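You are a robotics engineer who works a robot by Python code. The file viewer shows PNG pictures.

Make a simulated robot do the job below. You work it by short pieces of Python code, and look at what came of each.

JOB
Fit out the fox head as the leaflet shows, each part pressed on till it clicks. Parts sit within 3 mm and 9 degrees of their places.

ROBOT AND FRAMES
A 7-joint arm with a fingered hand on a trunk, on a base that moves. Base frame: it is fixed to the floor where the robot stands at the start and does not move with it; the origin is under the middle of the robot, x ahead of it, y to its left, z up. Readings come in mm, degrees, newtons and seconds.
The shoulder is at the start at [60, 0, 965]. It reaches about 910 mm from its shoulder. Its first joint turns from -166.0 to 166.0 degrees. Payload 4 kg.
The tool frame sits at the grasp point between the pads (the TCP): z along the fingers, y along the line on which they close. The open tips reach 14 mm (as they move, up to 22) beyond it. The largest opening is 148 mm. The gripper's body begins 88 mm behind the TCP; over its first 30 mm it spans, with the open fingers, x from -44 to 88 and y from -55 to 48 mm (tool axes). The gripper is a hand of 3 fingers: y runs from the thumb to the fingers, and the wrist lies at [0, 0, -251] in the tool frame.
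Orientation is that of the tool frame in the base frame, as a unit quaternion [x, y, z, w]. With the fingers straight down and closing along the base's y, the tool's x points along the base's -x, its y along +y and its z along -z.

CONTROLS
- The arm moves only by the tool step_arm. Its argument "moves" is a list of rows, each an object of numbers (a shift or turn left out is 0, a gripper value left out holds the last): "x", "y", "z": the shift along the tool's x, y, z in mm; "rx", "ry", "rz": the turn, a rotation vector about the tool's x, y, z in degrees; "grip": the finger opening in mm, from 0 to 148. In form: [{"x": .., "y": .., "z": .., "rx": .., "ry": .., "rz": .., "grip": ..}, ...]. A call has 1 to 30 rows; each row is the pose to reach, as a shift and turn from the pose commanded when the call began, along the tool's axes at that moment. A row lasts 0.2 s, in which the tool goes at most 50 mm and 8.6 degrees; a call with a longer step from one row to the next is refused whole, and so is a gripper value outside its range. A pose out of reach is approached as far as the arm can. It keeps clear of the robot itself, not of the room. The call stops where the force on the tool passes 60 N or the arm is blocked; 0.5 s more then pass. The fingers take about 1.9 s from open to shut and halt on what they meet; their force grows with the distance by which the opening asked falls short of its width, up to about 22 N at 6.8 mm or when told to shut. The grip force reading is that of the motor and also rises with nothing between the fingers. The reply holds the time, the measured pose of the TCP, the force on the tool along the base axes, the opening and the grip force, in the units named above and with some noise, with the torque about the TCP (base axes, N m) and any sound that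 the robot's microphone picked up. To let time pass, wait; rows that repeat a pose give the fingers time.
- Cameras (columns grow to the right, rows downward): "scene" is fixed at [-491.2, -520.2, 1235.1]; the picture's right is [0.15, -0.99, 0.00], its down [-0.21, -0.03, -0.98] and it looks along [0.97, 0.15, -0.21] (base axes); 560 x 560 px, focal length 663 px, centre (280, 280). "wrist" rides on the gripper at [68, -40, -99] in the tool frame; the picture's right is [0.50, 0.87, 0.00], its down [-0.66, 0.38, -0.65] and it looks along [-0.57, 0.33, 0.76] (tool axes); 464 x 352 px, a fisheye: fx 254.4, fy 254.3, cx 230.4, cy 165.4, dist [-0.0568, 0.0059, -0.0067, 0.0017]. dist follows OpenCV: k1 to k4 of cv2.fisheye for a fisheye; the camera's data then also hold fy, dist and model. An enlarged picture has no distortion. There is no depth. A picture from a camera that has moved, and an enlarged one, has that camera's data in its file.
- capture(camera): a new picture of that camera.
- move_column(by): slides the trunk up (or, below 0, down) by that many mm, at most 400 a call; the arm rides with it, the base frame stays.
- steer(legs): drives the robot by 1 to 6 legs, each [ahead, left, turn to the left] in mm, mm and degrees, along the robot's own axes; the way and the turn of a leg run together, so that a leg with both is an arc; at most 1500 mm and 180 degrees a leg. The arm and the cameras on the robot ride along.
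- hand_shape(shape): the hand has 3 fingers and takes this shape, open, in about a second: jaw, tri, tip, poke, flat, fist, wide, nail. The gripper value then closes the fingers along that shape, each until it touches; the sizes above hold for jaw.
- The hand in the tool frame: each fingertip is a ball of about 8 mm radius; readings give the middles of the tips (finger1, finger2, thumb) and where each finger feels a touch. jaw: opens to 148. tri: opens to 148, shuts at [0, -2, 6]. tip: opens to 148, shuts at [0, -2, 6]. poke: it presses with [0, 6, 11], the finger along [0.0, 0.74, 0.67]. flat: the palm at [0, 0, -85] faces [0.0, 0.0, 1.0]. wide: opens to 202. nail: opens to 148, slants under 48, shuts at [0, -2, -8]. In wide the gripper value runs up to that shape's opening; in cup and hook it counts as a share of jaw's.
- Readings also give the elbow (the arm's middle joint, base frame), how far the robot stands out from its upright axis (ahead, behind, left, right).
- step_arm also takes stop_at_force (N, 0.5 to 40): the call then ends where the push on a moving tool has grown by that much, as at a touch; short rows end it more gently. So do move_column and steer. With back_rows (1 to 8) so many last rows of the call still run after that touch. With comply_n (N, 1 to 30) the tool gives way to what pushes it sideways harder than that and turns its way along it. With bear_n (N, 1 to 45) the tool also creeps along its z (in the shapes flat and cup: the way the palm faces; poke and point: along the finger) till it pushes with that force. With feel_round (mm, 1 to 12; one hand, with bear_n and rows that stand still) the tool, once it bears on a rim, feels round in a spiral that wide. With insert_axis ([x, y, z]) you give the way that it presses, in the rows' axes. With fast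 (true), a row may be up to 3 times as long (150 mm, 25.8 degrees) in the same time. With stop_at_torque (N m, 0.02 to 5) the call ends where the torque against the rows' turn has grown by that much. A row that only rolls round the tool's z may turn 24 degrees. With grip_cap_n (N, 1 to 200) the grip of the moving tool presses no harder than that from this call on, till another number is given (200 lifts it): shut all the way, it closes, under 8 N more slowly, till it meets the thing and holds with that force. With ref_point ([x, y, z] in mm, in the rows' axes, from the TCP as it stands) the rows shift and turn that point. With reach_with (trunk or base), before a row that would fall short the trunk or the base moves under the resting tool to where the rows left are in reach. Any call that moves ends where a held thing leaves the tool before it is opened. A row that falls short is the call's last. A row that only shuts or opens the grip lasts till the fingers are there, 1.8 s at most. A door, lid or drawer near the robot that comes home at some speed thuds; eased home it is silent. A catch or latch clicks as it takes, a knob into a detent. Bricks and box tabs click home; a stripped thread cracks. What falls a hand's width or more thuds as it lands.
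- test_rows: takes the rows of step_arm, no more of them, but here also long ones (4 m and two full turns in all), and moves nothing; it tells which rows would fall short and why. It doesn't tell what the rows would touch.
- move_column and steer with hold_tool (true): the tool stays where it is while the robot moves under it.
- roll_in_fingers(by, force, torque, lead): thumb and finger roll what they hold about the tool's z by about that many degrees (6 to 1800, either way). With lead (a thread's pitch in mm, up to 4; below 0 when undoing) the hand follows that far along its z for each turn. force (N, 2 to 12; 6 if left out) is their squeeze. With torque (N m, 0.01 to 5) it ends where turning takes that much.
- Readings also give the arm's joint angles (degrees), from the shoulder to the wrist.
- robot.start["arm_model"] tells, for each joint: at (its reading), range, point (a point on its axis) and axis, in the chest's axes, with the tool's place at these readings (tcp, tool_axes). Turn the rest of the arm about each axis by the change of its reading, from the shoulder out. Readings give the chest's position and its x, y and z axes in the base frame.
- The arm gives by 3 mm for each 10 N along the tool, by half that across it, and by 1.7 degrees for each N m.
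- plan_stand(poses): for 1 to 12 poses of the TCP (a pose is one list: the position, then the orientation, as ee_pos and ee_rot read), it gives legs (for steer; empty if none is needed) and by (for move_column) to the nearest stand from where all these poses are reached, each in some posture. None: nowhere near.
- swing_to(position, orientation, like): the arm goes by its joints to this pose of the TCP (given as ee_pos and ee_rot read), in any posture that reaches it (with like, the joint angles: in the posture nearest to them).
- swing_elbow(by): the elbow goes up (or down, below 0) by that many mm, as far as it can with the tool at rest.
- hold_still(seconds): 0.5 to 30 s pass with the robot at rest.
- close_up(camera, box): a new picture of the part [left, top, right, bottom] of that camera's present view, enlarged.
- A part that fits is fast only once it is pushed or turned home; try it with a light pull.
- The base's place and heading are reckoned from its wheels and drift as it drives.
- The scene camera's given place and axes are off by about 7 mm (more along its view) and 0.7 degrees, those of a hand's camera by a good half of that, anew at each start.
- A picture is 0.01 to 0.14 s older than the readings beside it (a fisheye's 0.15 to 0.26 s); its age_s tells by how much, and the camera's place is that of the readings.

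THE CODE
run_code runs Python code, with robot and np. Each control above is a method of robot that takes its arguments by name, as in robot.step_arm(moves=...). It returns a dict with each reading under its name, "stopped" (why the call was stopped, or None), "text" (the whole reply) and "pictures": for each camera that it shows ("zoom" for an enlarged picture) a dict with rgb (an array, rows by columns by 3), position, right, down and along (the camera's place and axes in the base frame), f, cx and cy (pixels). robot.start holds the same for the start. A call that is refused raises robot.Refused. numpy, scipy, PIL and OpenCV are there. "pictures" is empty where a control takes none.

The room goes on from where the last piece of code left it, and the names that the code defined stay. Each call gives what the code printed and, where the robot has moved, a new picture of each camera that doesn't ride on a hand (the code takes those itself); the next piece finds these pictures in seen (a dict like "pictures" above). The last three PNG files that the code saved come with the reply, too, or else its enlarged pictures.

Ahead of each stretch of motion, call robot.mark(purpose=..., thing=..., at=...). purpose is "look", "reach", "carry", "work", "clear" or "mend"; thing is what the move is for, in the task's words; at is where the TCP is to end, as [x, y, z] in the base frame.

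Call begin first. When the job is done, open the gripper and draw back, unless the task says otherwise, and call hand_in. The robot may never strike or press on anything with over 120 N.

Request:
begin()

```text
The code runs in /workdir/runs/start0.
time_s: 0.0
ee_pos: [91.1, -311.3, 1199.1]
ee_rot: [0.0, 1.0, 0.0, 0.0]
ft_force: [0.1, 0.4, -0.1]
ft_torque: [0.0, 0.01, 0.01]
finger_gap: 148.0
gripper_force: 0.1
shape: jaw
fingertips: [[71.0, 40.5, 5.7], [-71.5, 41.5, 5.9], [-0.5, -81.8, 6.4]]
joint angles: [-16.8, -22.6, -66.9, 72.2, -23.0, 115.2, -148.6]
elbow: [-41.0, -66.2, 1281.9]
trunk travel left (down, up): [-400.0, 190.0]
robot x, y, heading: [-0.4, -2.5, -0.0]
stands out: [261.0, 285.0, 320.0, 402.0]
chest position: [-0.3, -0.2, 965.6]
chest axes: [[1.0, 0.0, 0.0001], [0.0, 1.0, 0.0], [-0.0001, 0.0, 1.0]]
at 0 s; pictures: scene
```

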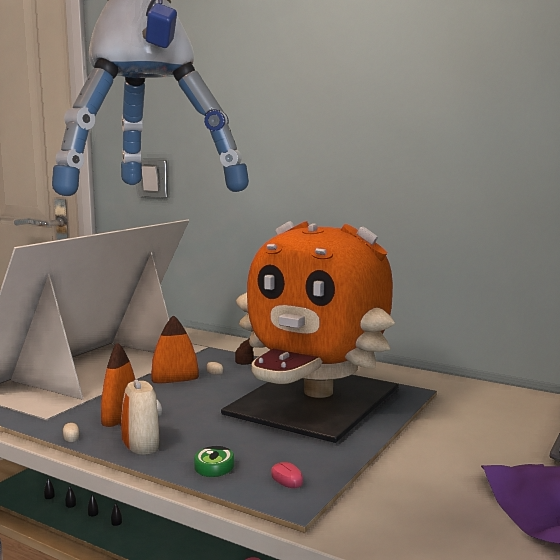

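```python
import numpy as np, cv2
from PIL import Image
print(robot.start.keys())
print(robot.start['text'])
print(robot.start['arm_model'])
p=robot.start['pictures']['scene']
print({k:v for k,v in p.items() if k!='rgb'})
w=robot.capture(camera='wrist')
print({k:v for k,v in w['pictures']['wrist'].items() if k!='rgb'})
Image.fromarray(w['pictures']['wrist']['rgb']).resize((928,704),Image.LANCZOS).save('w.png')
z=robot.close_up(camera='scene',box=[200,200,420,420])
Image.fromarray(z['pictures']['zoom']['rgb']).save('z1.png')
print({k:v for k,v in z['pictures']['zoom'].items() if k!='rgb'}, z['pictures']['zoom']['rgb'].shape)
z=robot.close_up(camera='scene',box=[40,290,320,570-10])
Image.fromarray(z['pictures']['zoom']['rgb']).save('z2.png')
```

```text
dict_keys(['stopped', 'text', 'time_s', 'ee_pos', 'ee_rot', 'ft_force', 'ft_torque', 'finger_gap', 'gripper_force', 'shape', 'fingertips', 'joint angles', 'elbow', 'trunk travel left (down, up)', 'robot x, y, heading', 'stands out', 'chest position', 'chest axes', 'pictures', 'arm_model'])
time_s: 0.0
ee_pos: [91.1, -311.3, 1199.1]
ee_rot: [0.0, 1.0, 0.0, 0.0]
ft_force: [0.1, 0.4, -0.1]
ft_torque: [0.0, 0.01, 0.01]
finger_gap: 148.0
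gripper_force: 0.1
shape: jaw
fingertips: [[71.0, 40.5, 5.7], [-71.5, 41.5, 5.9], [-0.5, -81.8, 6.4]]
joint angles: [-16.8, -22.6, -66.9, 72.2, -23.0, 115.2, -148.6]
elbow: [-41.0, -66.2, 1281.9]
trunk travel left (down, up): [-400.0, 190.0]
robot x, y, heading: [-0.4, -2.5, -0.0]
stands out: [261.0, 285.0, 320.0, 402.0]
chest position: [-0.3, -0.2, 965.6]
chest axes: [[1.0, 0.0, 0.0001], [0.0, 1.0, 0.0], [-0.0001, 0.0, 1.0]]
{'at': [-16.81, -22.58, -66.93, 72.21, -22.97, 115.16, -148.65], 'range': [[-164.0, 164.0], [-84.0, 118.0], [-147.0, 147.0], [2.0, 147.0], [-164.0, 164.0], [-115.0, 115.0], [-172.0, 172.0]], 'point': [[60.1, 0.0, -161.7], [60.1, 0.0, 0.2], [23.0, -11.2, 93.4], [-41.3, -65.7, 316.5], [-12.1, -140.9, 390.9], [91.4, -310.9, 484.5], [91.4, -310.9, 414.5]], 'axis': [[-0.0001, 0.0, -1.0], [-0.2892, 0.9573, 0.0], [-0.3675, -0.111, 0.9234], [0.6999, 0.6208, 0.3532], [0.4708, -0.7729, 0.4254], [0.854, 0.5202, -0.0001], [0.0001, -0.0002, -1.0]], 'slides': [False, False, False, False, False, False, False], 'tcp': [91.4, -310.9, 233.8], 'tool_axes': [[-1.0, 0.0001, -0.0001], [0.0001, 1.0, -0.0002], [0.0001, -0.0002, -1.0]]}
{'position': array([-491.2, -520.2, 1235.1]), 'right': array([ 0.1534, -0.9882,  0.    ]), 'down': array([-0.2101, -0.0326, -0.9771]), 'along': array([ 0.9656,  0.1499, -0.2126]), 'f': 662.8, 'cx': 280.0, 'cy': 280.0, 'age_s': 0.039}
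{'position': array([  22.9, -349.1, 1297.8]), 'right': array([-0.501 ,  0.8655,  0.    ]), 'down': array([0.6549, 0.3791, 0.6538]), 'along': array([ 0.5657,  0.3276, -0.7567]), 'f': 254.4, 'cx': 230.4, 'cy': 165.4, 'fy': 254.3, 'dist': array([-0.0568,  0.0059, -0.0067,  0.0017]), 'model': 'fisheye', 'age_s': 0.241}
{'position': array([-491.2, -520.2, 1235.1]), 'right': array([ 0.1534, -0.9882,  0.    ]), 'down': array([-0.2101, -0.0326, -0.9771]), 'along': array([ 0.9656,  0.1499, -0.2126]), 'f': 1687.0, 'cx': 203.6, 'cy': 203.6, 'age_s': 0.039} (560, 560, 3)
at 0 s; pictures: w.png, z1.png, z2.png
```

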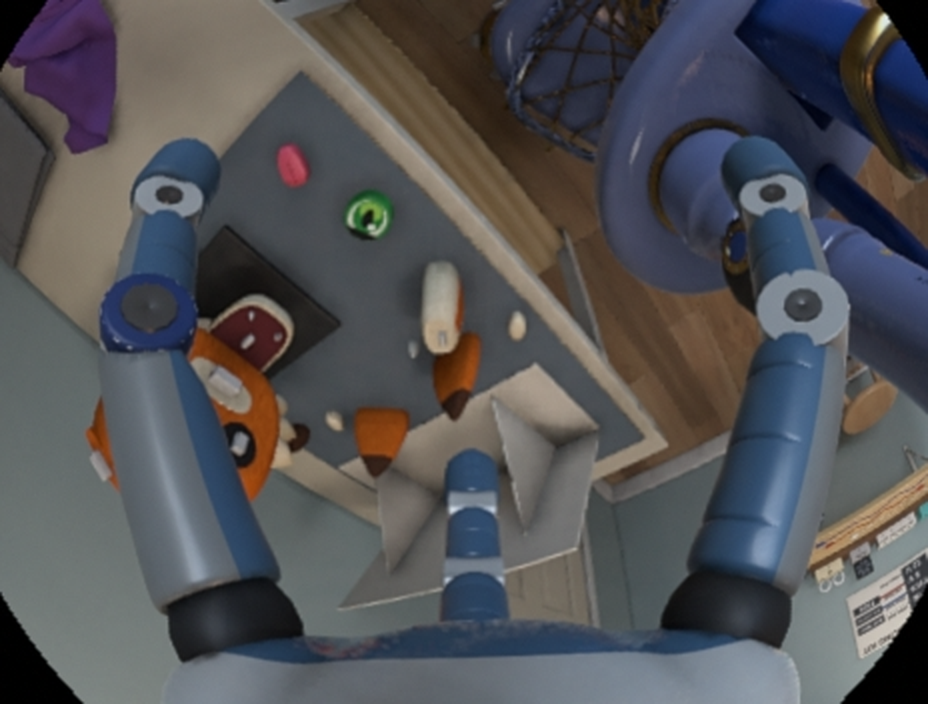

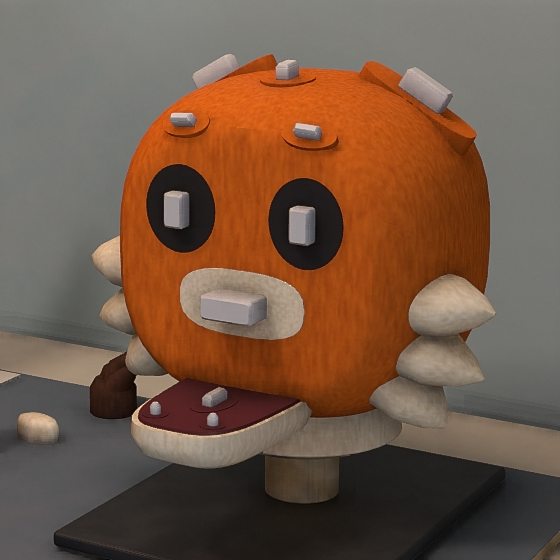

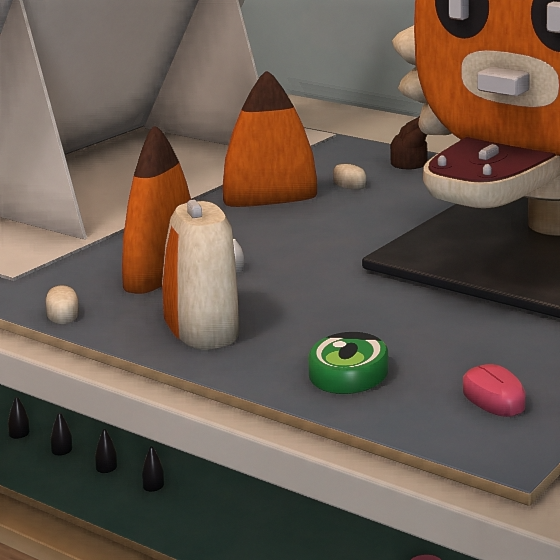

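```python
from scipy.spatial.transform import Rotation as Rot
def ray(p,u,v):
    if p.get('model')=='fisheye':
        K=np.array([[p['f'],0,p['cx']],[0,p['fy'],p['cy']],[0,0,1]])
        xd=(u-p['cx'])/p['f']; yd=(v-p['cy'])/p['fy']
        rd=np.hypot(xd,yd); th=rd; k=p['dist']
        for _ in range(30):
            f=th*(1+k[0]*th**2+k[1]*th**4+k[2]*th**6+k[3]*th**8)-rd
            df=1+3*k[0]*th**2+5*k[1]*th**4+7*k[2]*th**6+9*k[3]*th**8
            th-=f/df
        s=np.sin(th)/max(rd,1e-9)
        d=xd*s*np.array(p['right'])+yd*s*np.array(p['down'])+np.cos(th)*np.array(p['along'])
    else:
        d=(u-p['cx'])/p['f']*np.array(p['right'])+(v-p['cy'])/p['f']*np.array(p['down'])+np.array(p['along'])
    return np.array(p['position'],float),d/np.linalg.norm(d)
def proj(p,X):
    d=np.array(X,float)-np.array(p['position'])
    x=d@np.array(p['right']);y=d@np.array(p['down']);z=d@np.array(p['along'])
    if p.get('model')=='fisheye':
        r=np.hypot(x,y);th=np.arctan2(r,z);k=p['dist']
        rd=th*(1+k[0]*th**2+k[1]*th**4+k[2]*th**6+k[3]*th**8)
        return np.array([p['cx']+p['f']*rd*x/max(r,1e-9),p['cy']+p['fy']*rd*y/max(r,1e-9)])
    return np.array([p['cx']+p['f']*x/z,p['cy']+p['f']*y/z])
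def tri(*obs):
    A=np.zeros((3,3));b=np.zeros(3);rs=[ray(*o) for o in obs]
    for o,d in rs:
        M=np.eye(3)-np.outer(d,d);A+=M;b+=M@o
    X=np.linalg.solve(A,b)
    return X,[round(float(np.linalg.norm(np.cross(X-o,d))),1) for o,d in rs]
def onz(p,u,v,z):
    o,d=ray(p,u,v);return o+d*(z-o[2])/d[2]
S0=robot.start['pictures']['scene'];W0=w['pictures']['wrist']
np.set_printoptions(precision=1,suppress=True)
for n,s,ww in [('eye',(214,455),(369,215)),('tongue',(287,470),(292,164)),('matcorner',(305,527),(302,72)),('snouttop',(139,386),(441,338)),('ear1tip',(116,343),(456,418)),('ear2tip',(173,316),(377,476)),('brow',(71,430),(517,325)),('brow2',(215,368),(334,420)),('plate',(222,411),(340,323)),('plate2',(335,437),(228,227)),('leaflet top far',(189,220),(340,607)),('nosepeg',(290,321),(224,381))]:
    print(n,tri((S0,*s),(W0,ww[0]/2-.25,ww[1]/2-.25)))
Z={}
def zoom(cam,box,name):
    z=robot.close_up(camera=cam,box=list(map(int,box)))['pictures']['zoom'];Z[name]=z
    Image.fromarray(z['rgb']).save(name+'.png');return z
zoom('wrist',[120,50,290,220],'a');zoom('wrist',[130,170,320,330],'b');zoom('scene',[0,200,220,420],'c')
print(Z['a']['rgb'].shape)
```

```text
eye (array([ 284. , -311.3,  827.1]), [1.2, 1.2])
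tongue (array([ 269.2, -410. ,  821.6]), [1.1, 1.1])
matcorner (array([ 178.3, -443.6,  802.2]), [1.3, 1.3])
snouttop (array([ 345.7, -188.6,  891.8]), [1.3, 1.3])
ear1tip (array([ 412.5, -130.5,  931. ]), [0.1, 0.1])
ear2tip (array([ 579.6, -162. ,  928.8]), [3.6, 3.6])
brow (array([334.6, -89.3, 823.2]), [0.3, 0.3])
brow2 (array([ 639.4, -221.2,  815.2]), [1.8, 1.8])
plate (array([ 448.3, -281.4,  816.1]), [1.6, 1.6])
plate2 (array([ 383. , -459.9,  815.1]), [4.0, 4.0])
leaflet top far (array([ 753.9, -141.6, 1074.2]), [5.6, 5.6])
nosepeg (array([ 459.5, -386.9,  962.8]), [1.0, 1.0])
(464, 464, 3)
at 0 s; pictures: a.png, b.png, c.png
```

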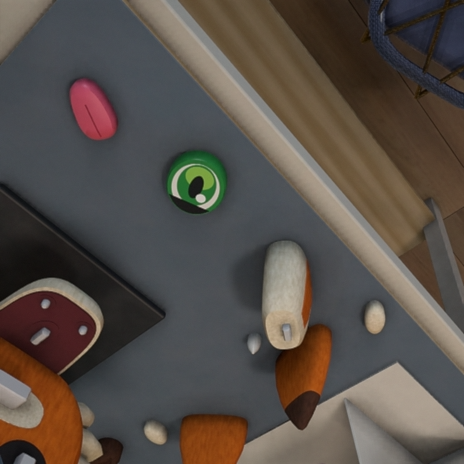

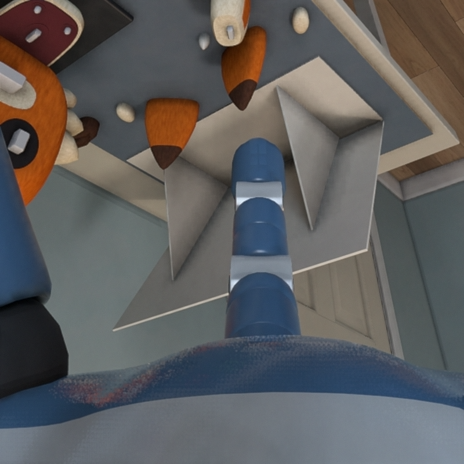

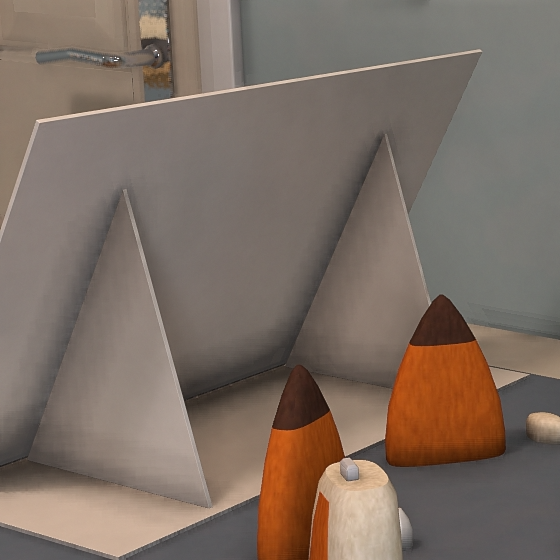

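```python
A,B,C=Z['a'],Z['b'],Z['c']
print('top near',tri((C,37,121),(B,367,250)))
print('top far',tri((C,481,51),(B,113,330)))
print('strut1 top',tri((C,125,189),(B,312,231)))
print('strut2 top',tri((C,386,133),(B,173,280)))
print('strut1 foot',tri((C,210,506),(B,277,87)))
print('base corner',tri((C,119,557),(B,320,57)))
for n,uv in [('base near front',(383,122)),('mat corner',(434,132)),('table corner',(458,134)),('base far',(127,160))]:
    print(n,onz(B,*uv,806))
for uv in [(0,428),(270,535),(300,550)]: print('table edge',onz(S0,*uv,800))
for uv in [(305,526),(437,392),(0,413)]: print('mat',onz(S0,*uv,806))
for uv in [(470,385),(559,398),(200,332)]: print('table back',onz(S0,*uv,800))
zoom('scene',[0,440,160,560],'d');zoom('scene',[200,300,300,400],'e');zoom('scene',[90,330,200,470],'f')
```

```text
top near (array([ 395.4,   10.8, 1075.6]), [0.4, 0.4])
top far (array([ 787.8, -132.3, 1069.8]), [4.7, 4.7])
strut1 top (array([ 484.4,    9.2, 1017.9]), [1.7, 1.7])
strut2 top (array([ 712.2,  -79.3, 1016.8]), [4.2, 4.2])
strut1 foot (array([472.1, -39. , 812. ]), [2.2, 2.2])
base corner (array([385.7, -21.6, 813.8]), [2.4, 2.4])
base near front [462.5 165.9 806. ]
mat corner [440.2 258.8 806. ]
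table corner [423.8 298.3 806. ]
base far [ 780.1 -162.2  806. ]
table edge [371.2  45.5 800. ]
table edge [ 161.2 -407.6  800. ]
table edge [ 139.1 -444.1  800. ]
mat [ 175.2 -445.2  806. ]
mat [ 606.7 -622.1  806. ]
mat [410.4  68.7 806. ]
table back [ 665.  -684.3  800. ]
table back [ 626.2 -826.2  800. ]
table back [ 908.6 -119.2  800. ]
at 0 s; pictures: d.png, e.png, f.png
```

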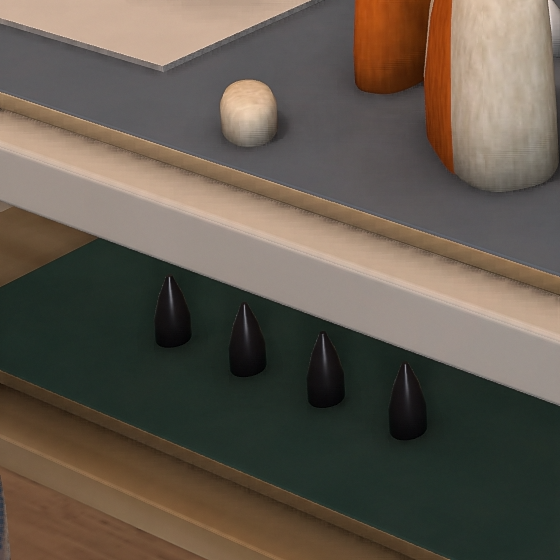

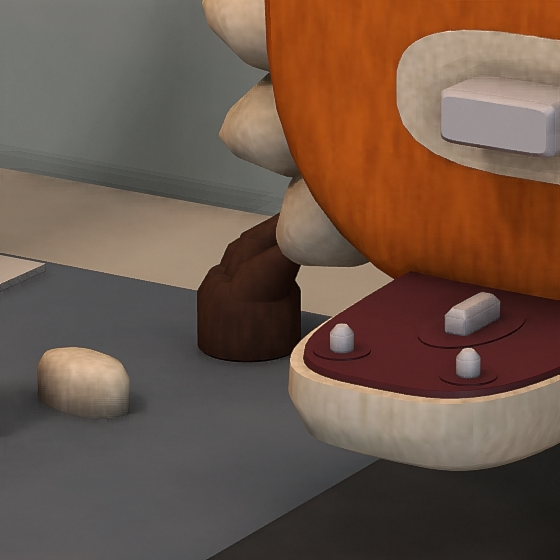

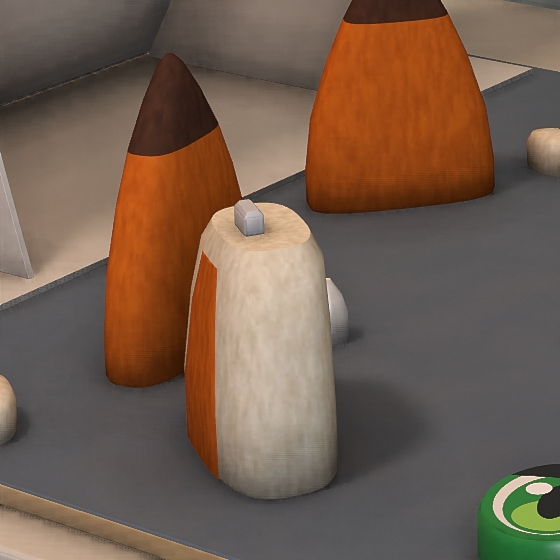

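```python
from scipy.spatial.transform import Slerp
from scipy.optimize import least_squares
AM=robot.start['arm_model']
ST={'r':robot.start}
def unit(v): v=np.array(v,float);return v/np.linalg.norm(v)
def cur():
    r=ST['r'];return np.array(r['ee_pos'],float),Rot.from_quat(r['ee_rot'])
def fk(q,chest=(0,0,965.6),full=False):
    R=np.eye(3);t=np.zeros(3);pts=[]
    for i in range(7):
        a=unit(AM['axis'][i]);p=np.array(AM['point'][i])
        pts.append(R@p+t+chest)
        Ri=Rot.from_rotvec(a*np.radians(q[i]-AM['at'][i])).as_matrix()
        t=R@(p-Ri@p)+t;R=R@Ri
    P=R@np.array(AM['tcp'])+t+chest;Rt=R@np.array(AM['tool_axes']).T
    return (P,Rt,pts) if full else (P,Rt)
LO=np.array(AM['range'])[:,0];HI=np.array(AM['range'])[:,1]
def ik(P,R,q0,chest=(0,0,965.6),wq=0.02):
    Rm=R.as_matrix();q0=np.clip(np.array(q0,float),LO+.5,HI-.5)
    def f(q):
        p,r=fk(q,np.array(chest));return np.r_[p-P,np.degrees(Rot.from_matrix(r@Rm.T).as_rotvec())*4,(q-q0)*wq]
    s=least_squares(f,q0,bounds=(LO,HI));return s.x,np.linalg.norm(s.fun[:6])
def frame(z,y):
    z=unit(z);y=np.array(y,float);y=unit(y-z*(y@z));return Rot.from_matrix(np.c_[np.cross(y,z),y,z])
def torows(poses,P0=None,R0=None):
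    if P0 is None:P0,R0=cur()
    rows=[]
    for ps in poses:
        P,R=ps[0],ps[1]
        d=R0.inv().apply(np.array(P)-P0);rv=np.degrees((R0.inv()*R).as_rotvec())
        row=dict(x=d[0],y=d[1],z=d[2],rx=rv[0],ry=rv[1],rz=rv[2])
        if len(ps)>2 and ps[2] is not None: row['grip']=ps[2]
        rows.append({k:round(float(v),2) for k,v in row.items()})
    return rows
def path(wps,vmax=45,wmax=8.0,blend=0.35,start=None,ease=True):
    """wps: list of (P,R,grip|None); rounded corners, even speed"""
    P0,R0=start if start else cur()
    W=[(P0,R0,None)]+[(np.array(w[0],float),w[1],w[2] if len(w)>2 else None) for w in wps]
    n=len(W)-1
    L=[max(np.linalg.norm(W[i+1][0]-W[i][0])/vmax,np.degrees((W[i][1].inv()*W[i+1][1]).magnitude())/wmax,1e-3) for i in range(n)]
    T=np.r_[0,np.cumsum(L)]
    sl=Slerp(T,Rot.concatenate([w[1] for w in W]));PP=np.array([w[0] for w in W])
    def lin(t): t=min(max(t,0),T[-1]);return np.array([np.interp(t,T,PP[:,k]) for k in range(3)]),sl(t)
    def at(t):
        for i in range(1,n):
            b=blend*min(L[i-1],L[i])
            if abs(t-T[i])<b:
                s=(t-T[i]+b)/(2*b);a,ra=lin(T[i]-b+s*b);c,rc=lin(T[i]+s*b)
                return a+(c-a)*s, ra*Rot.from_rotvec((ra.inv()*rc).as_rotvec()*s)
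        return lin(t)
    if ease and T[-1]>1.5:
        N=int(np.ceil(T[-1]+1.0));wts=np.ones(N);wts[0]=.55;wts[-1]=.45
    else:
        N=max(1,int(np.ceil(T[-1])));wts=np.ones(N)
    ts=np.cumsum(wts)/wts.sum()*T[-1]
    out=[]
    for t in ts:
        P,R=at(t);i=min(int(np.searchsorted(T,t-1e-9)),n);i=max(i,1)
        out.append((P,R,W[i][2]))
    return out
def show(r):
    print({k:r.get(k) for k in ['stopped','time_s','ee_pos','ee_rot','ft_force','ft_torque','finger_gap','gripper_force','joint angles','elbow']})
def step(poses,verbose=True,**kw):
    r=robot.step_arm(moves=torows(poses),**kw);ST['r']=r
    if verbose:print(r['text'])
    return r
CAMP=np.array([68,-40,-99.]);CAMA=unit([-0.5657,0.3276,0.7567]);CAMR=unit([0.501,0.8655,0]);CAMD=np.cross(CAMA,CAMR)
def campose(C,target,roll):
    a=unit(np.array(target)-np.array(C));r=unit(np.cross(a,[0,0,1]));d=np.cross(a,r)
    Rw=np.c_[r,d,a]@Rot.from_euler('z',roll,degrees=True).as_matrix()
    R=Rot.from_matrix(Rw@np.c_[CAMR,CAMD,CAMA].T);return np.array(C)-R.apply(CAMP),R
q0=robot.start['joint angles']
for roll in [180,150,120,90,-150,-120,-90]:
    P,R=campose([500,260,1230],[600,20,930],roll)
    q,e=ik(P,R,q0)
    print(roll,P,R.as_matrix()[:,2].round(2).tolist(),q,round(e,1),np.degrees((cur()[1].inv()*R).magnitude()))
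```

```text
180 [ 530.9  187.2 1131.1] [0.0, -0.0, -1.0] [-33.4  37.6 -36.5  31.2  23.5 115.   21. ] 0.2 97.44712375060148
150 [ 528.6  186.  1131.4] [-0.28, -0.19, -0.94] [-27.5  34.2  -9.1  39.3   0.1 115.    3.7] 55.2 76.68752458137595
120 [ 527.2  184.  1132.5] [-0.43, -0.45, -0.79] [-46.5  38.1 -39.7  46.    0.  115.  -33. ] 98.4 62.377953425402396
90 [ 527.1  182.  1134.1] [-0.41, -0.71, -0.57] [-61.2  54.8 -75.3  46.4  -0.  115.  -81.5] 101.2 59.470481621826
-150 [ 533.4  187.5 1131.7] [0.33, 0.06, -0.94] [-71.5  27.4 -77.7  68.5  30.4  84.2  32.9] 0.0 121.30232367607749
-120 [ 535.5  186.7 1133.1] [0.62, -0.01, -0.79] [-63.4   2.4 -34.1  89.3 -20.6  56.6  90.8] 0.1 146.62431081018474
-90 [ 536.7  185.1 1134.8] [0.79, -0.21, -0.57] [-62.4   0.7 -22.2 100.  125.6 -55.2 -35.1] 0.0 172.58996367429395
at 0 s; pictures: none, as the robot has not moved
```

```python
P,R=campose([470,250,1250],[600,20,930],-162)
ps=path([(P,R,None)])
print(P,len(ps))
t=robot.test_rows(moves=torows(ps));print(t['text'])
```

```text
[ 509.7  184.  1149.5] 16
every row is in reach
fingertips at the last pose, as now bent (base frame): [[567.0, 243.0, 1159.0], [533.0, 106.0, 1139.0], [433.0, 206.0, 1131.0]]
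at 0 s; pictures: scene
```

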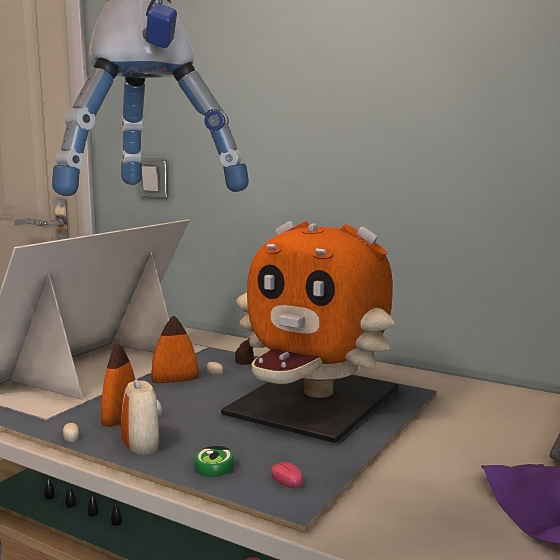

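```python
robot.mark(purpose='look',thing='leaflet',at=P.round().tolist())
r=step(ps)
def wcap(name,scale=2):
    p=robot.capture(camera='wrist')['pictures']['wrist'];Z[name]=p
    Image.fromarray(p['rgb']).resize((464*scale,352*scale),Image.LANCZOS).save(name+'.png');return p
W1=wcap('w1')
```

```text
time_s: 3.7
ee_pos: [511.0, 184.6, 1147.0]
ee_rot: [0.786, 0.611, 0.098, 0.015]
ft_force: [-0.2, 0.0, 0.1]
ft_torque: [-0.02, 0.03, 0.0]
finger_gap: 148.0
gripper_force: 0.0
shape: jaw
fingertips: [[71.0, 40.5, 5.7], [-71.5, 41.5, 5.9], [-0.5, -81.8, 6.4]]
joint angles: [-12.2, 17.5, 14.1, 58.3, -3.4, 93.3, 39.1]
elbow: [189.6, 35.4, 1274.8]
joints allow a turn about the tool's z of: [140.0, -220.0]
trunk travel left (down, up): [-400.0, 190.0]
robot x, y, heading: [-0.4, -2.5, -0.0]
stands out: [580.0, 285.0, 320.0, 261.0]
chest position: [-0.2, -0.1, 965.6]
chest axes: [[1.0, 0.0, -0.0001], [0.0, 1.0, -0.0001], [0.0001, 0.0001, 1.0]]
at 4 s; pictures: scene, w1.png
```

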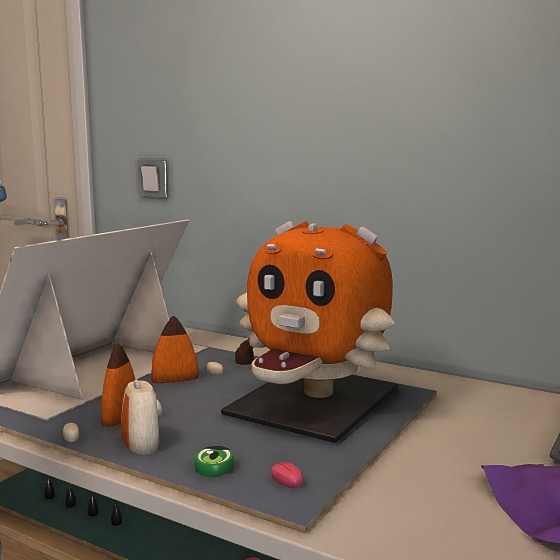

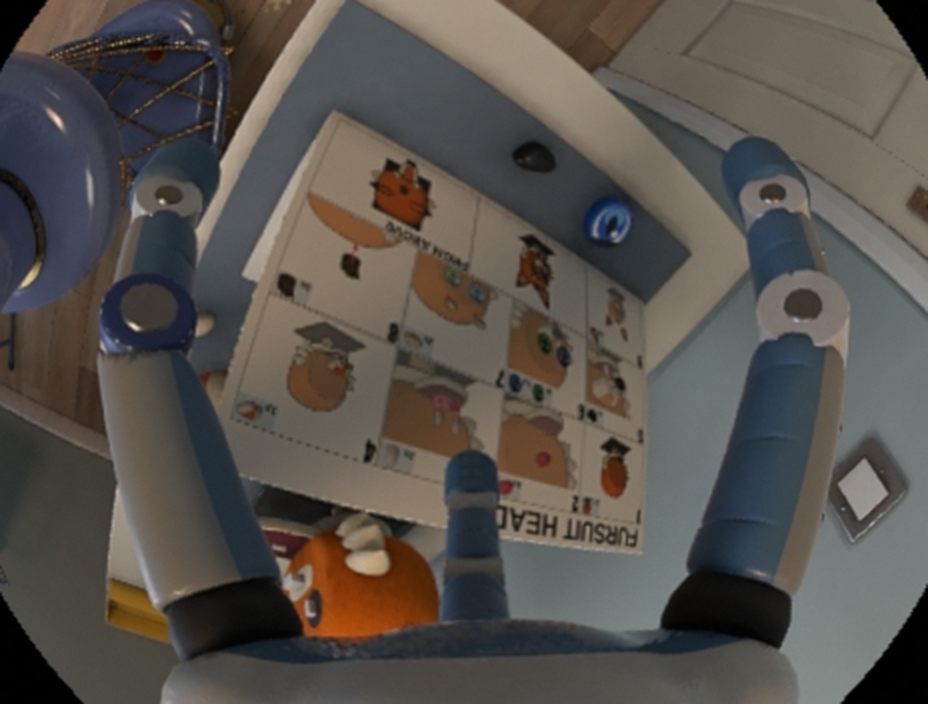

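```python
tn=np.array([395.4,10.8,1075.6])
# corners
bn=onz(W1,335/2,111/2,812);print('bottom near',bn)
o,d=ray(W1,642/2,552/2);tf=o+d*(1075.6-o[2])/d[2];print('top far',tf)
print('nose',onz(W1,534/2,157/2,820),'blue eye',onz(W1,607/2,221/2,825))
ex=unit(tn-tf);ey=bn-tn;ey=ey-ex*(ey@ex);Hh=np.linalg.norm(ey);ey=ey/Hh;Ww=np.linalg.norm(tn-tf);print(Ww,Hh)
def projv(p,X):
    d=X-np.array(p['position']);x=d@np.array(p['right']);y=d@np.array(p['down']);z=d@np.array(p['along'])
    if p.get('model')=='fisheye':
        r=np.maximum(np.hypot(x,y),1e-9);th=np.arctan2(r,z);k=p['dist']
        rd=th*(1+k[0]*th**2+k[1]*th**4+k[2]*th**6+k[3]*th**8)
        return p['cx']+p['f']*rd*x/r,p['cy']+p['fy']*rd*y/r
    return p['cx']+p['f']*x/z,p['cy']+p['f']*y/z
def panel(u0,u1,v0,v1,s=5):
    uu,vv=np.meshgrid(np.arange(u0,u1,1/s),np.arange(v0,v1,1/s))
    X=tf+uu[...,None]*ex+vv[...,None]*ey
    a,b=projv(W1,X);cx,cy=(a.min()+a.max())/2,(b.min()+b.max())/2;h=max(np.ptp(a),np.ptp(b))/2*1.1+2
    box=[max(0,cx-h),max(0,cy-h),min(464,cx+h),min(352,cy+h)]
    z=robot.close_up(camera='wrist',box=[int(x) for x in box])['pictures']['zoom']
    a,b=projv(z,X)
    return cv2.remap(z['rgb'],a.astype('f4'),b.astype('f4'),cv2.INTER_CUBIC)
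us=np.linspace(-5,Ww+5,5).round();vs=np.linspace(0,Hh+5,4).round()
pan=[[panel(us[i],us[i+1],vs[j],vs[j+1]) for i in range(4)] for j in range(3)]
full=np.vstack([np.hstack(x) for x in pan]);print(full.shape)
full=np.clip(full.astype(float)*1.5,0,255).astype('u1')
Image.fromarray(full).resize((full.shape[1]*2//3,full.shape[0]*2//3),Image.LANCZOS).save('leaf.png')
Image.fromarray(full).save('leaf_full.png')
import os;os.rename('leaf_full.png','leaf_full.dat')
```

```text
bottom near [474.1 155.9 812. ]
top far [ 799.8 -119.5 1075.6]
nose [659.1 150.2 820. ] blue eye [757.9 105.2 825. ]
424.8951093646355 309.5393078082767
(1575, 2175, 3)
at 4 s; pictures: leaf.png
```

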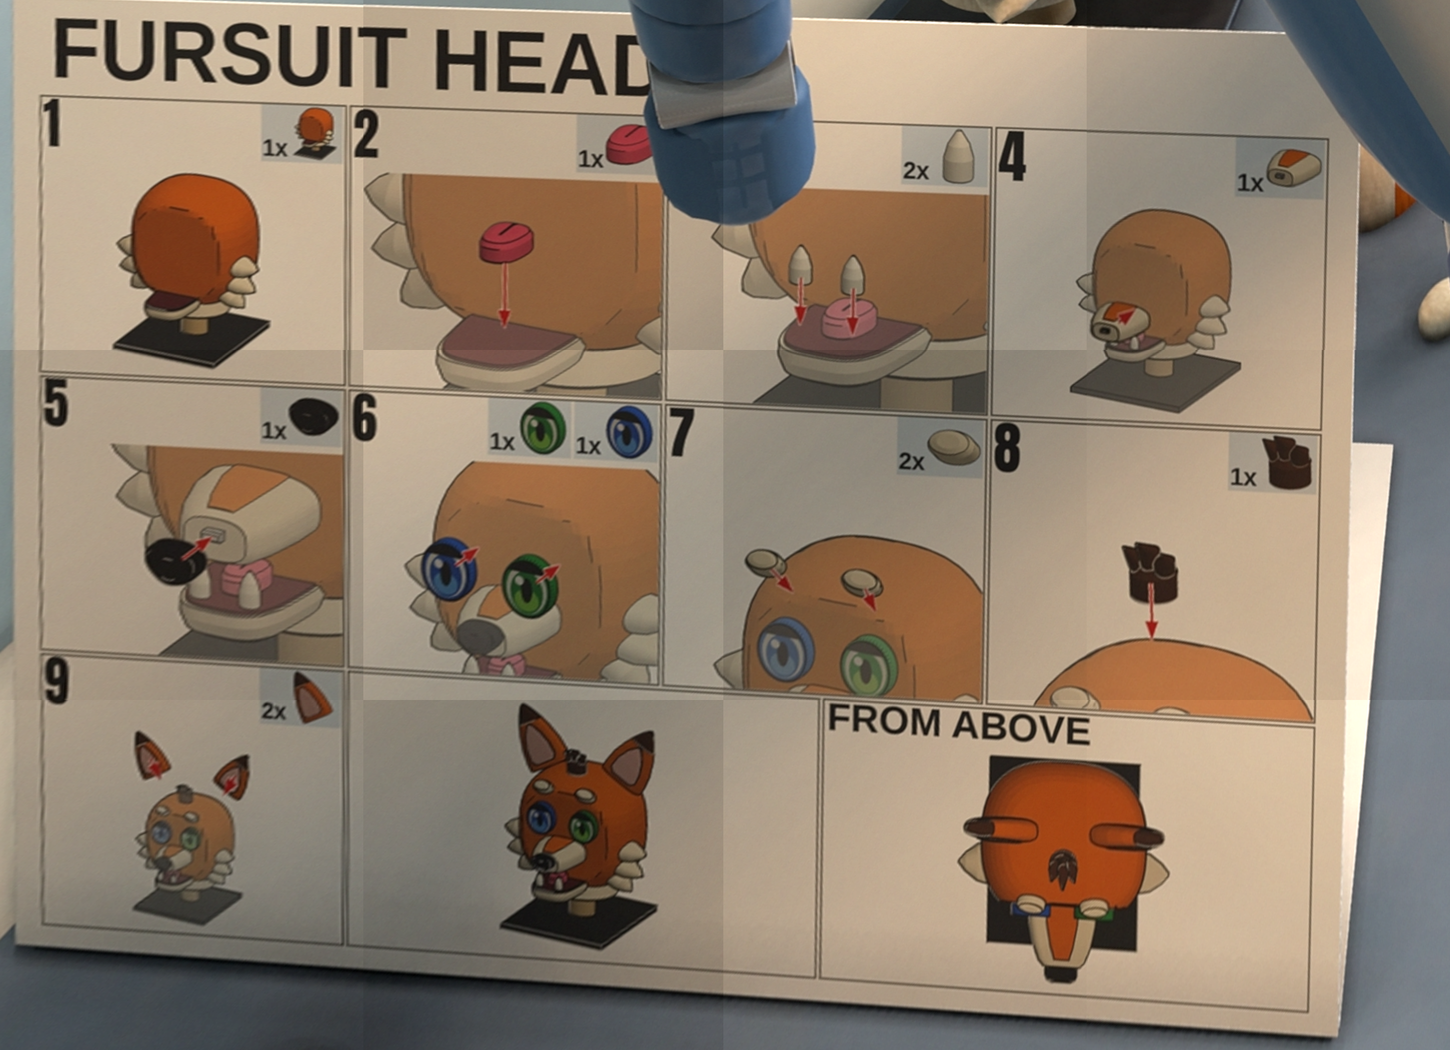

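```python
def pp(x0,y0,x1,y1,s=9):  # in leaf.png pixel coords
    a=panel(x0*0.3-5,x1*0.3-5,y0*0.3,y1*0.3,s);return np.clip(a.astype(float)*1.6,0,255).astype('u1')
def grid(ims,n,size=500):
    o=[]
    for im in ims:
        k=size/max(im.shape[:2]);im=cv2.resize(im,None,fx=k,fy=k,interpolation=cv2.INTER_CUBIC);c=np.zeros((size,size,3),'u1');c[:im.shape[0],:im.shape[1]]=im[:size,:size];o.append(c)
    while len(o)%n:o.append(np.zeros_like(o[0]))
    return np.vstack([np.hstack(o[i:i+n]) for i in range(0,len(o),n)])
Image.fromarray(grid([pp(420,190,620,390),pp(750,220,950,420),pp(110,440,350,680),pp(250,380,350,480),pp(410,500,610,700),pp(720,520,920,720)],3)).save('l1.png')
Image.fromarray(grid([pp(1090,510,1220,640),pp(1210,410,1330,530),pp(480,695,690,905),pp(950,750,1190,990),pp(880,405,1000,525),pp(100,710,290,900)],3)).save('l2.png')
a=robot.close_up(camera='wrist',box=[240,50,300,110])['pictures']['zoom'];b=robot.close_up(camera='wrist',box=[275,80,335,140])['pictures']['zoom']
c=robot.close_up(camera='wrist',box=[110,220,230,340])['pictures']['zoom'];d=robot.close_up(camera='wrist',box=[170,0,380,200])['pictures']['zoom']
Z['nose1']=a;Z['beye1']=b;Z['headside']=c
Image.fromarray(grid([a['rgb'],b['rgb'],c['rgb'],d['rgb']],2,464)).save('l3.png')
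```

```text
at 4 s; pictures: l1.png, l2.png, l3.png
```

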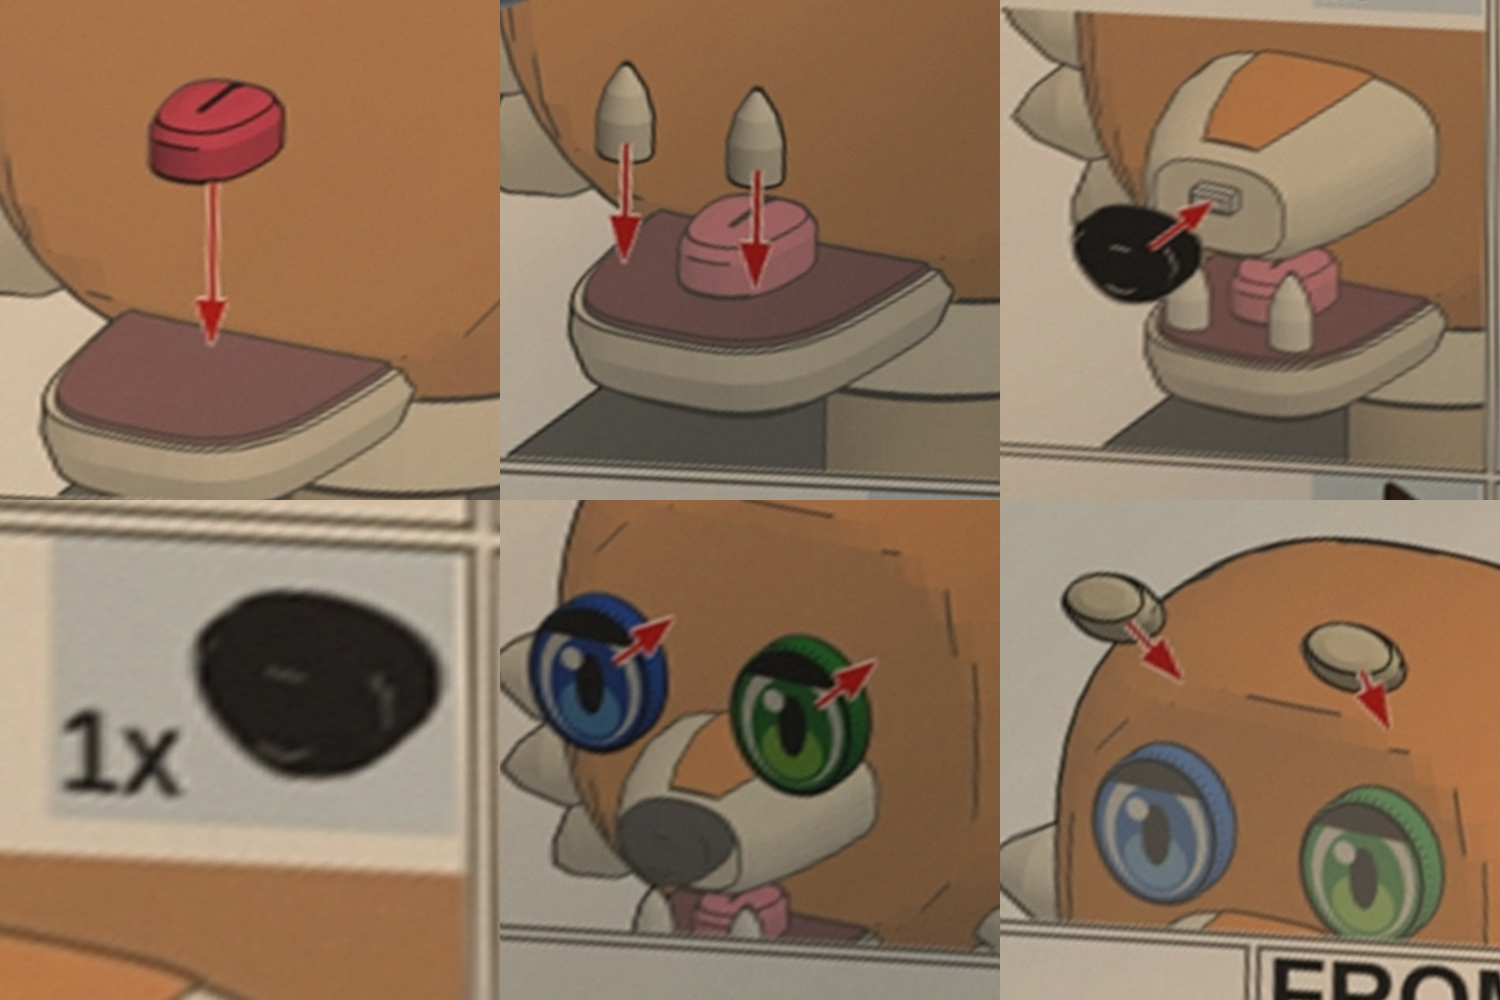

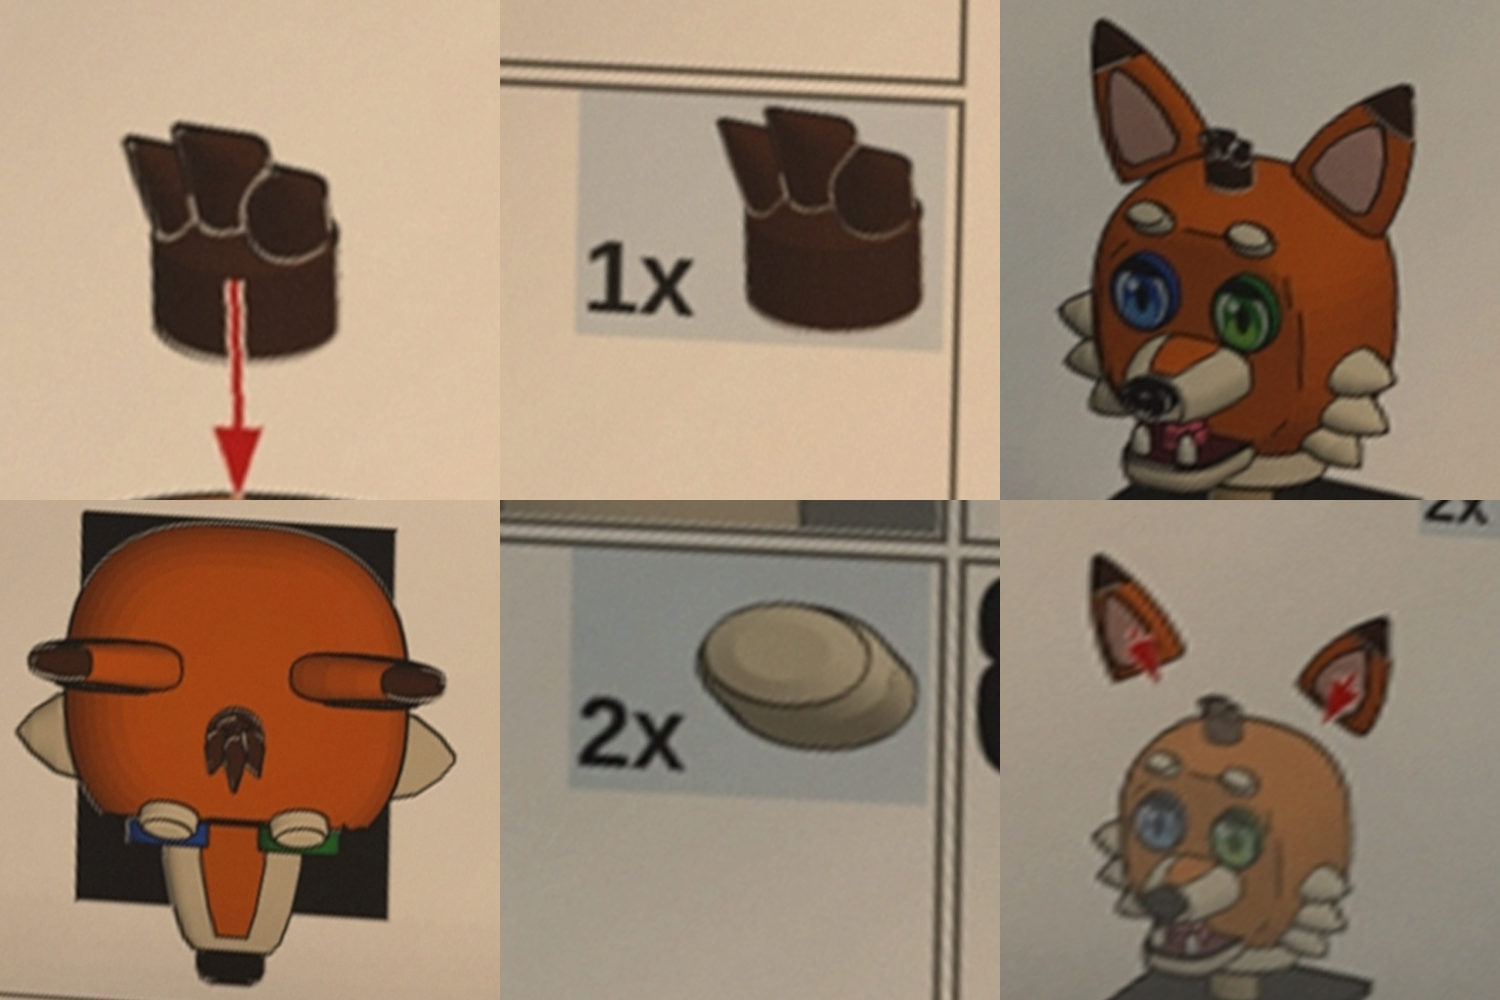

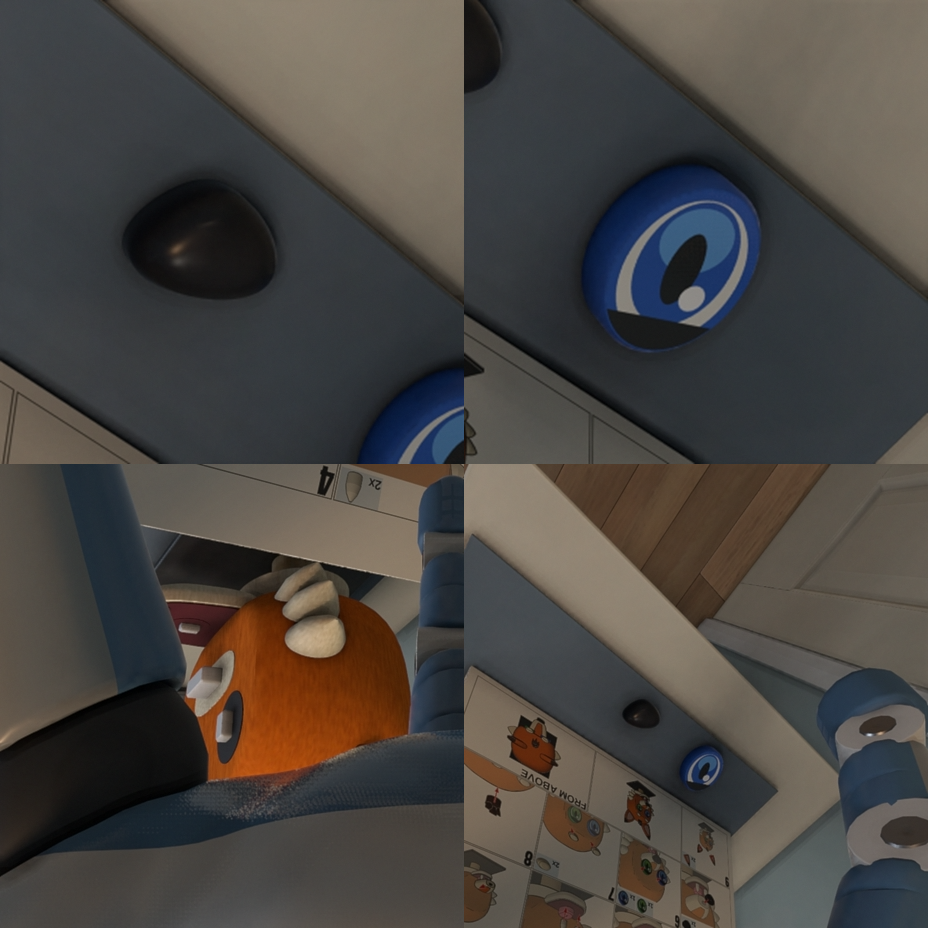

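```python
for p,rr in [(W0,robot.start),(W0,w),(W1,r)]:
    P_,R_=np.array(rr['ee_pos']),Rot.from_quat(rr['ee_rot'])
    print(rr['ee_pos'],rr['ee_rot'],R_.inv().apply(p['position']-P_),R_.inv().apply(p['along']).round(4).tolist())
for i in range(4):
    c=robot.capture(camera='wrist');print(c['ee_pos'],c['ee_rot'],c['pictures']['wrist']['position'],c['pictures']['wrist']['along'].tolist())
print(fk(r['joint angles'],np.array(r['chest position']))[0])
for q4 in [2,10,20,30,147]:
    q=np.array(q0);q[3]=q4;pts=fk(q,full=True)[2];print(q4,np.linalg.norm(pts[5]-pts[1]))
for n,uv in [('mat corner near',(352,0)),('mat corner far',(691,255)),('table far corner',(752,262)),('table edge',(318,0)),('table edge',(215,170)),('table end',(500,0))]:
    print(n,onz(W1,uv[0]/2,uv[1]/2,806 if 'mat' in n else 800))
print('tuft',tri((Z['e'],248,345),(B,88,128)), onz(Z['e'],248,350,807))
zoom('wrist',[0,0,170,170],'g')
zoom('wrist',[40,250,120,330],'h')
```

```text
[91.1, -311.3, 1199.1] [0.0, 1.0, 0.0, 0.0] [ 68.2 -37.8 -98.7] [-0.5657, 0.3276, 0.7567]
Traceback (most recent call last):
  File "code9", line 3, in <module>
    P_,R_=np.array(rr['ee_pos']),Rot.from_quat(rr['ee_rot'])
                   ~~^^^^^^^^^^
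KeyError: 'ee_pos'
at 4 s; pictures: none, as the robot has not moved
```

```python
for p,rr in [(W0,robot.start),(W1,r)]:
    P_,R_=np.array(rr['ee_pos']),Rot.from_quat(rr['ee_rot'])
    print(rr['ee_pos'],rr['ee_rot'],R_.inv().apply(p['position']-P_),R_.inv().apply(p['along']).round(4).tolist())
for i in range(4):
    c=robot.capture(camera='wrist');print(c['text'],c['pictures']['wrist']['position'],c['pictures']['wrist']['along'].tolist())
print(fk(r['joint angles'],np.array(r['chest position']))[0])
for q4 in [2,10,20,30,147]:
    q=np.array(q0);q[3]=q4;pts=fk(q,full=True)[2];print(q4,np.linalg.norm(pts[5]-pts[1]))
for n,uv in [('mat corner near',(352,0)),('mat corner far',(691,255)),('table far corner',(752,262)),('table edge',(318,0)),('table edge',(215,170)),('table end',(500,0))]:
    print(n,onz(W1,uv[0]/2,uv[1]/2,806 if 'mat' in n else 800))
print('tuft',tri((Z['e'],248,345),(B,88,128)), onz(Z['e'],248,350,807))
zoom('wrist',[0,0,170,170],'g')
zoom('wrist',[40,250,120,330],'h')
```

```text
[91.1, -311.3, 1199.1] [0.0, 1.0, 0.0, 0.0] [ 68.2 -37.8 -98.7] [-0.5657, 0.3276, 0.7567]
[511.0, 184.6, 1147.0] [0.786, 0.611, 0.098, 0.015] [ 69.9 -40.1 -99.4] [-0.566, 0.3268, 0.7569]
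taken [ 471.9  252.5 1248.2] [0.3101, -0.5549, -0.772]
taken [ 471.9  252.5 1248.2] [0.3101, -0.5549, -0.772]
taken [ 471.9  252.5 1248.2] [0.3101, -0.5549, -0.772]
taken [ 471.9  252.5 1248.2] [0.3101, -0.5549, -0.772]
[ 510.6  185.1 1147.4]
2 661.2508295281235
10 663.9269737512377
20 662.7252591396671
30 656.4817825037771
147 257.7492121663969
mat corner near [466.5 257.1 806. ]
mat corner far [908.7  83.6 806. ]
table far corner [1033.4   96.3  800. ]
table edge [437.7 253.2 800. ]
table edge [369.1  85.2 800. ]
table end [590.1 286.5 800. ]
tuft (array([ 744.7, -252.9,  792.4]), [3.1, 3.1]) [ 701.5 -265.2  807. ]
at 4 s; pictures: g.png, h.png
```

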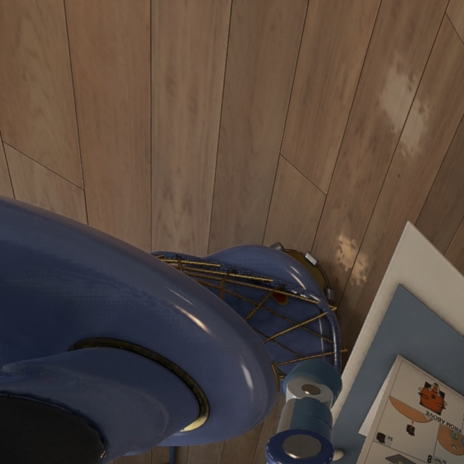

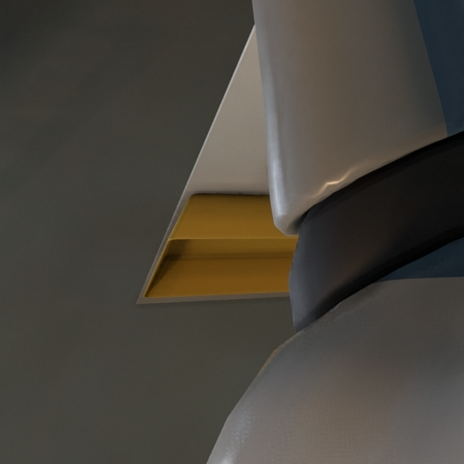

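```python
NN=unit([np.cos(np.radians(-22.7)),np.sin(np.radians(-22.7)),0]);AA=np.cross([0,0,1],NN)
def nz(p,u,v):
    o,d=ray(p,u,v);return o@NN,o[2],(d[2]/(d@NN))
def inter(a,b):
    n=(b[1]-a[1]+a[2]*a[0]-b[2]*b[0])/(a[2]-b[2]);return n,a[1]+a[2]*(n-a[0])
for uv in [(200,12),(230,55),(270,105)]:print(nz(W0,*uv))
for uv in [(0,430),(150,490),(0,375)]:print(nz(Z['d'],*uv))
G=Z['g']
for z in [60,120,200]:print('wheel L',onz(G,332,295,z),onz(G,275,245,z),'wheel R',onz(W0,240,15,z),onz(W0,262,52,z))
for z in [700,800,900]:print('skirt',[onz(G,*uv,z) for uv in [(278,390),(240,335),(150,260),(0,197),(200,440)]],onz(W0,299,90,z))
print(robot.plan_stand(poses=[[758,105,822,0,1,0,0],[701,-265,822,0,1,0,0]]))
Image.fromarray(W0['rgb'][:200,130:400]).resize((1080,800),Image.LANCZOS).save('t.png')
```

```text
(np.float64(155.84592162396768), np.float64(1297.8), np.float64(-6.743662116529818))
(np.float64(155.84592162396768), np.float64(1297.8), np.float64(-5.847371785776913))
(np.float64(155.84592162396768), np.float64(1297.8), np.float64(-5.911213945467895))
(np.float64(-252.40238632379766), np.float64(1235.1), np.float64(-1.0457968469104815))
(np.float64(-252.40238632379766), np.float64(1235.1), np.float64(-1.0367788597042813))
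(np.float64(-252.40238632379766), np.float64(1235.1), np.float64(-0.9954987870873253))
wheel L [191.6 159.1  60. ] [ 15.1 260.   60. ] wheel R [ 117.  -242.4   60. ] [228.  -49.5  60. ]
wheel L [205.7 163.8 120. ] [ 38.2 259.7 120. ] wheel R [ 112.4 -247.5  120. ] [218.1 -64.1 120. ]
wheel L [224.6 170.1 200. ] [ 68.9 259.1 200. ] wheel R [ 106.3 -254.4  200. ] [204.8 -83.4 200. ]
skirt [array([221.1,  -2.1, 700. ]), array([177.2, 100.2, 700. ]), array([ 84.2, 185.2, 700. ]), array([-49.6, 210.6, 700. ]), array([  36. , -164.6,  700. ])] [155.6 -65.7 700. ]
skirt [array([266.8,  44.4, 800. ]), array([231., 128., 800.]), array([154.9, 197.5, 800. ]), array([ 45.6, 218.2, 800. ]), array([115.5, -88.5, 800. ])] [ 133.4 -113.1  800. ]
skirt [array([312.6,  90.8, 900. ]), array([284.7, 155.8, 900. ]), array([225.6, 209.7, 900. ]), array([140.7, 225.9, 900. ]), array([195. , -12.5, 900. ])] [ 111.2 -160.5  900. ]
{'stopped': None, 'text': 'legs: [[150.0, 150.0, 0.0], [0.0, 0.0, -30.0]]\nby: 100.0', 'legs': [[150.0, 150.0, 0.0], [0.0, 0.0, -30.0]], 'by': 100.0, 'pictures': {}}
at 4 s; pictures: scene, t.png
```

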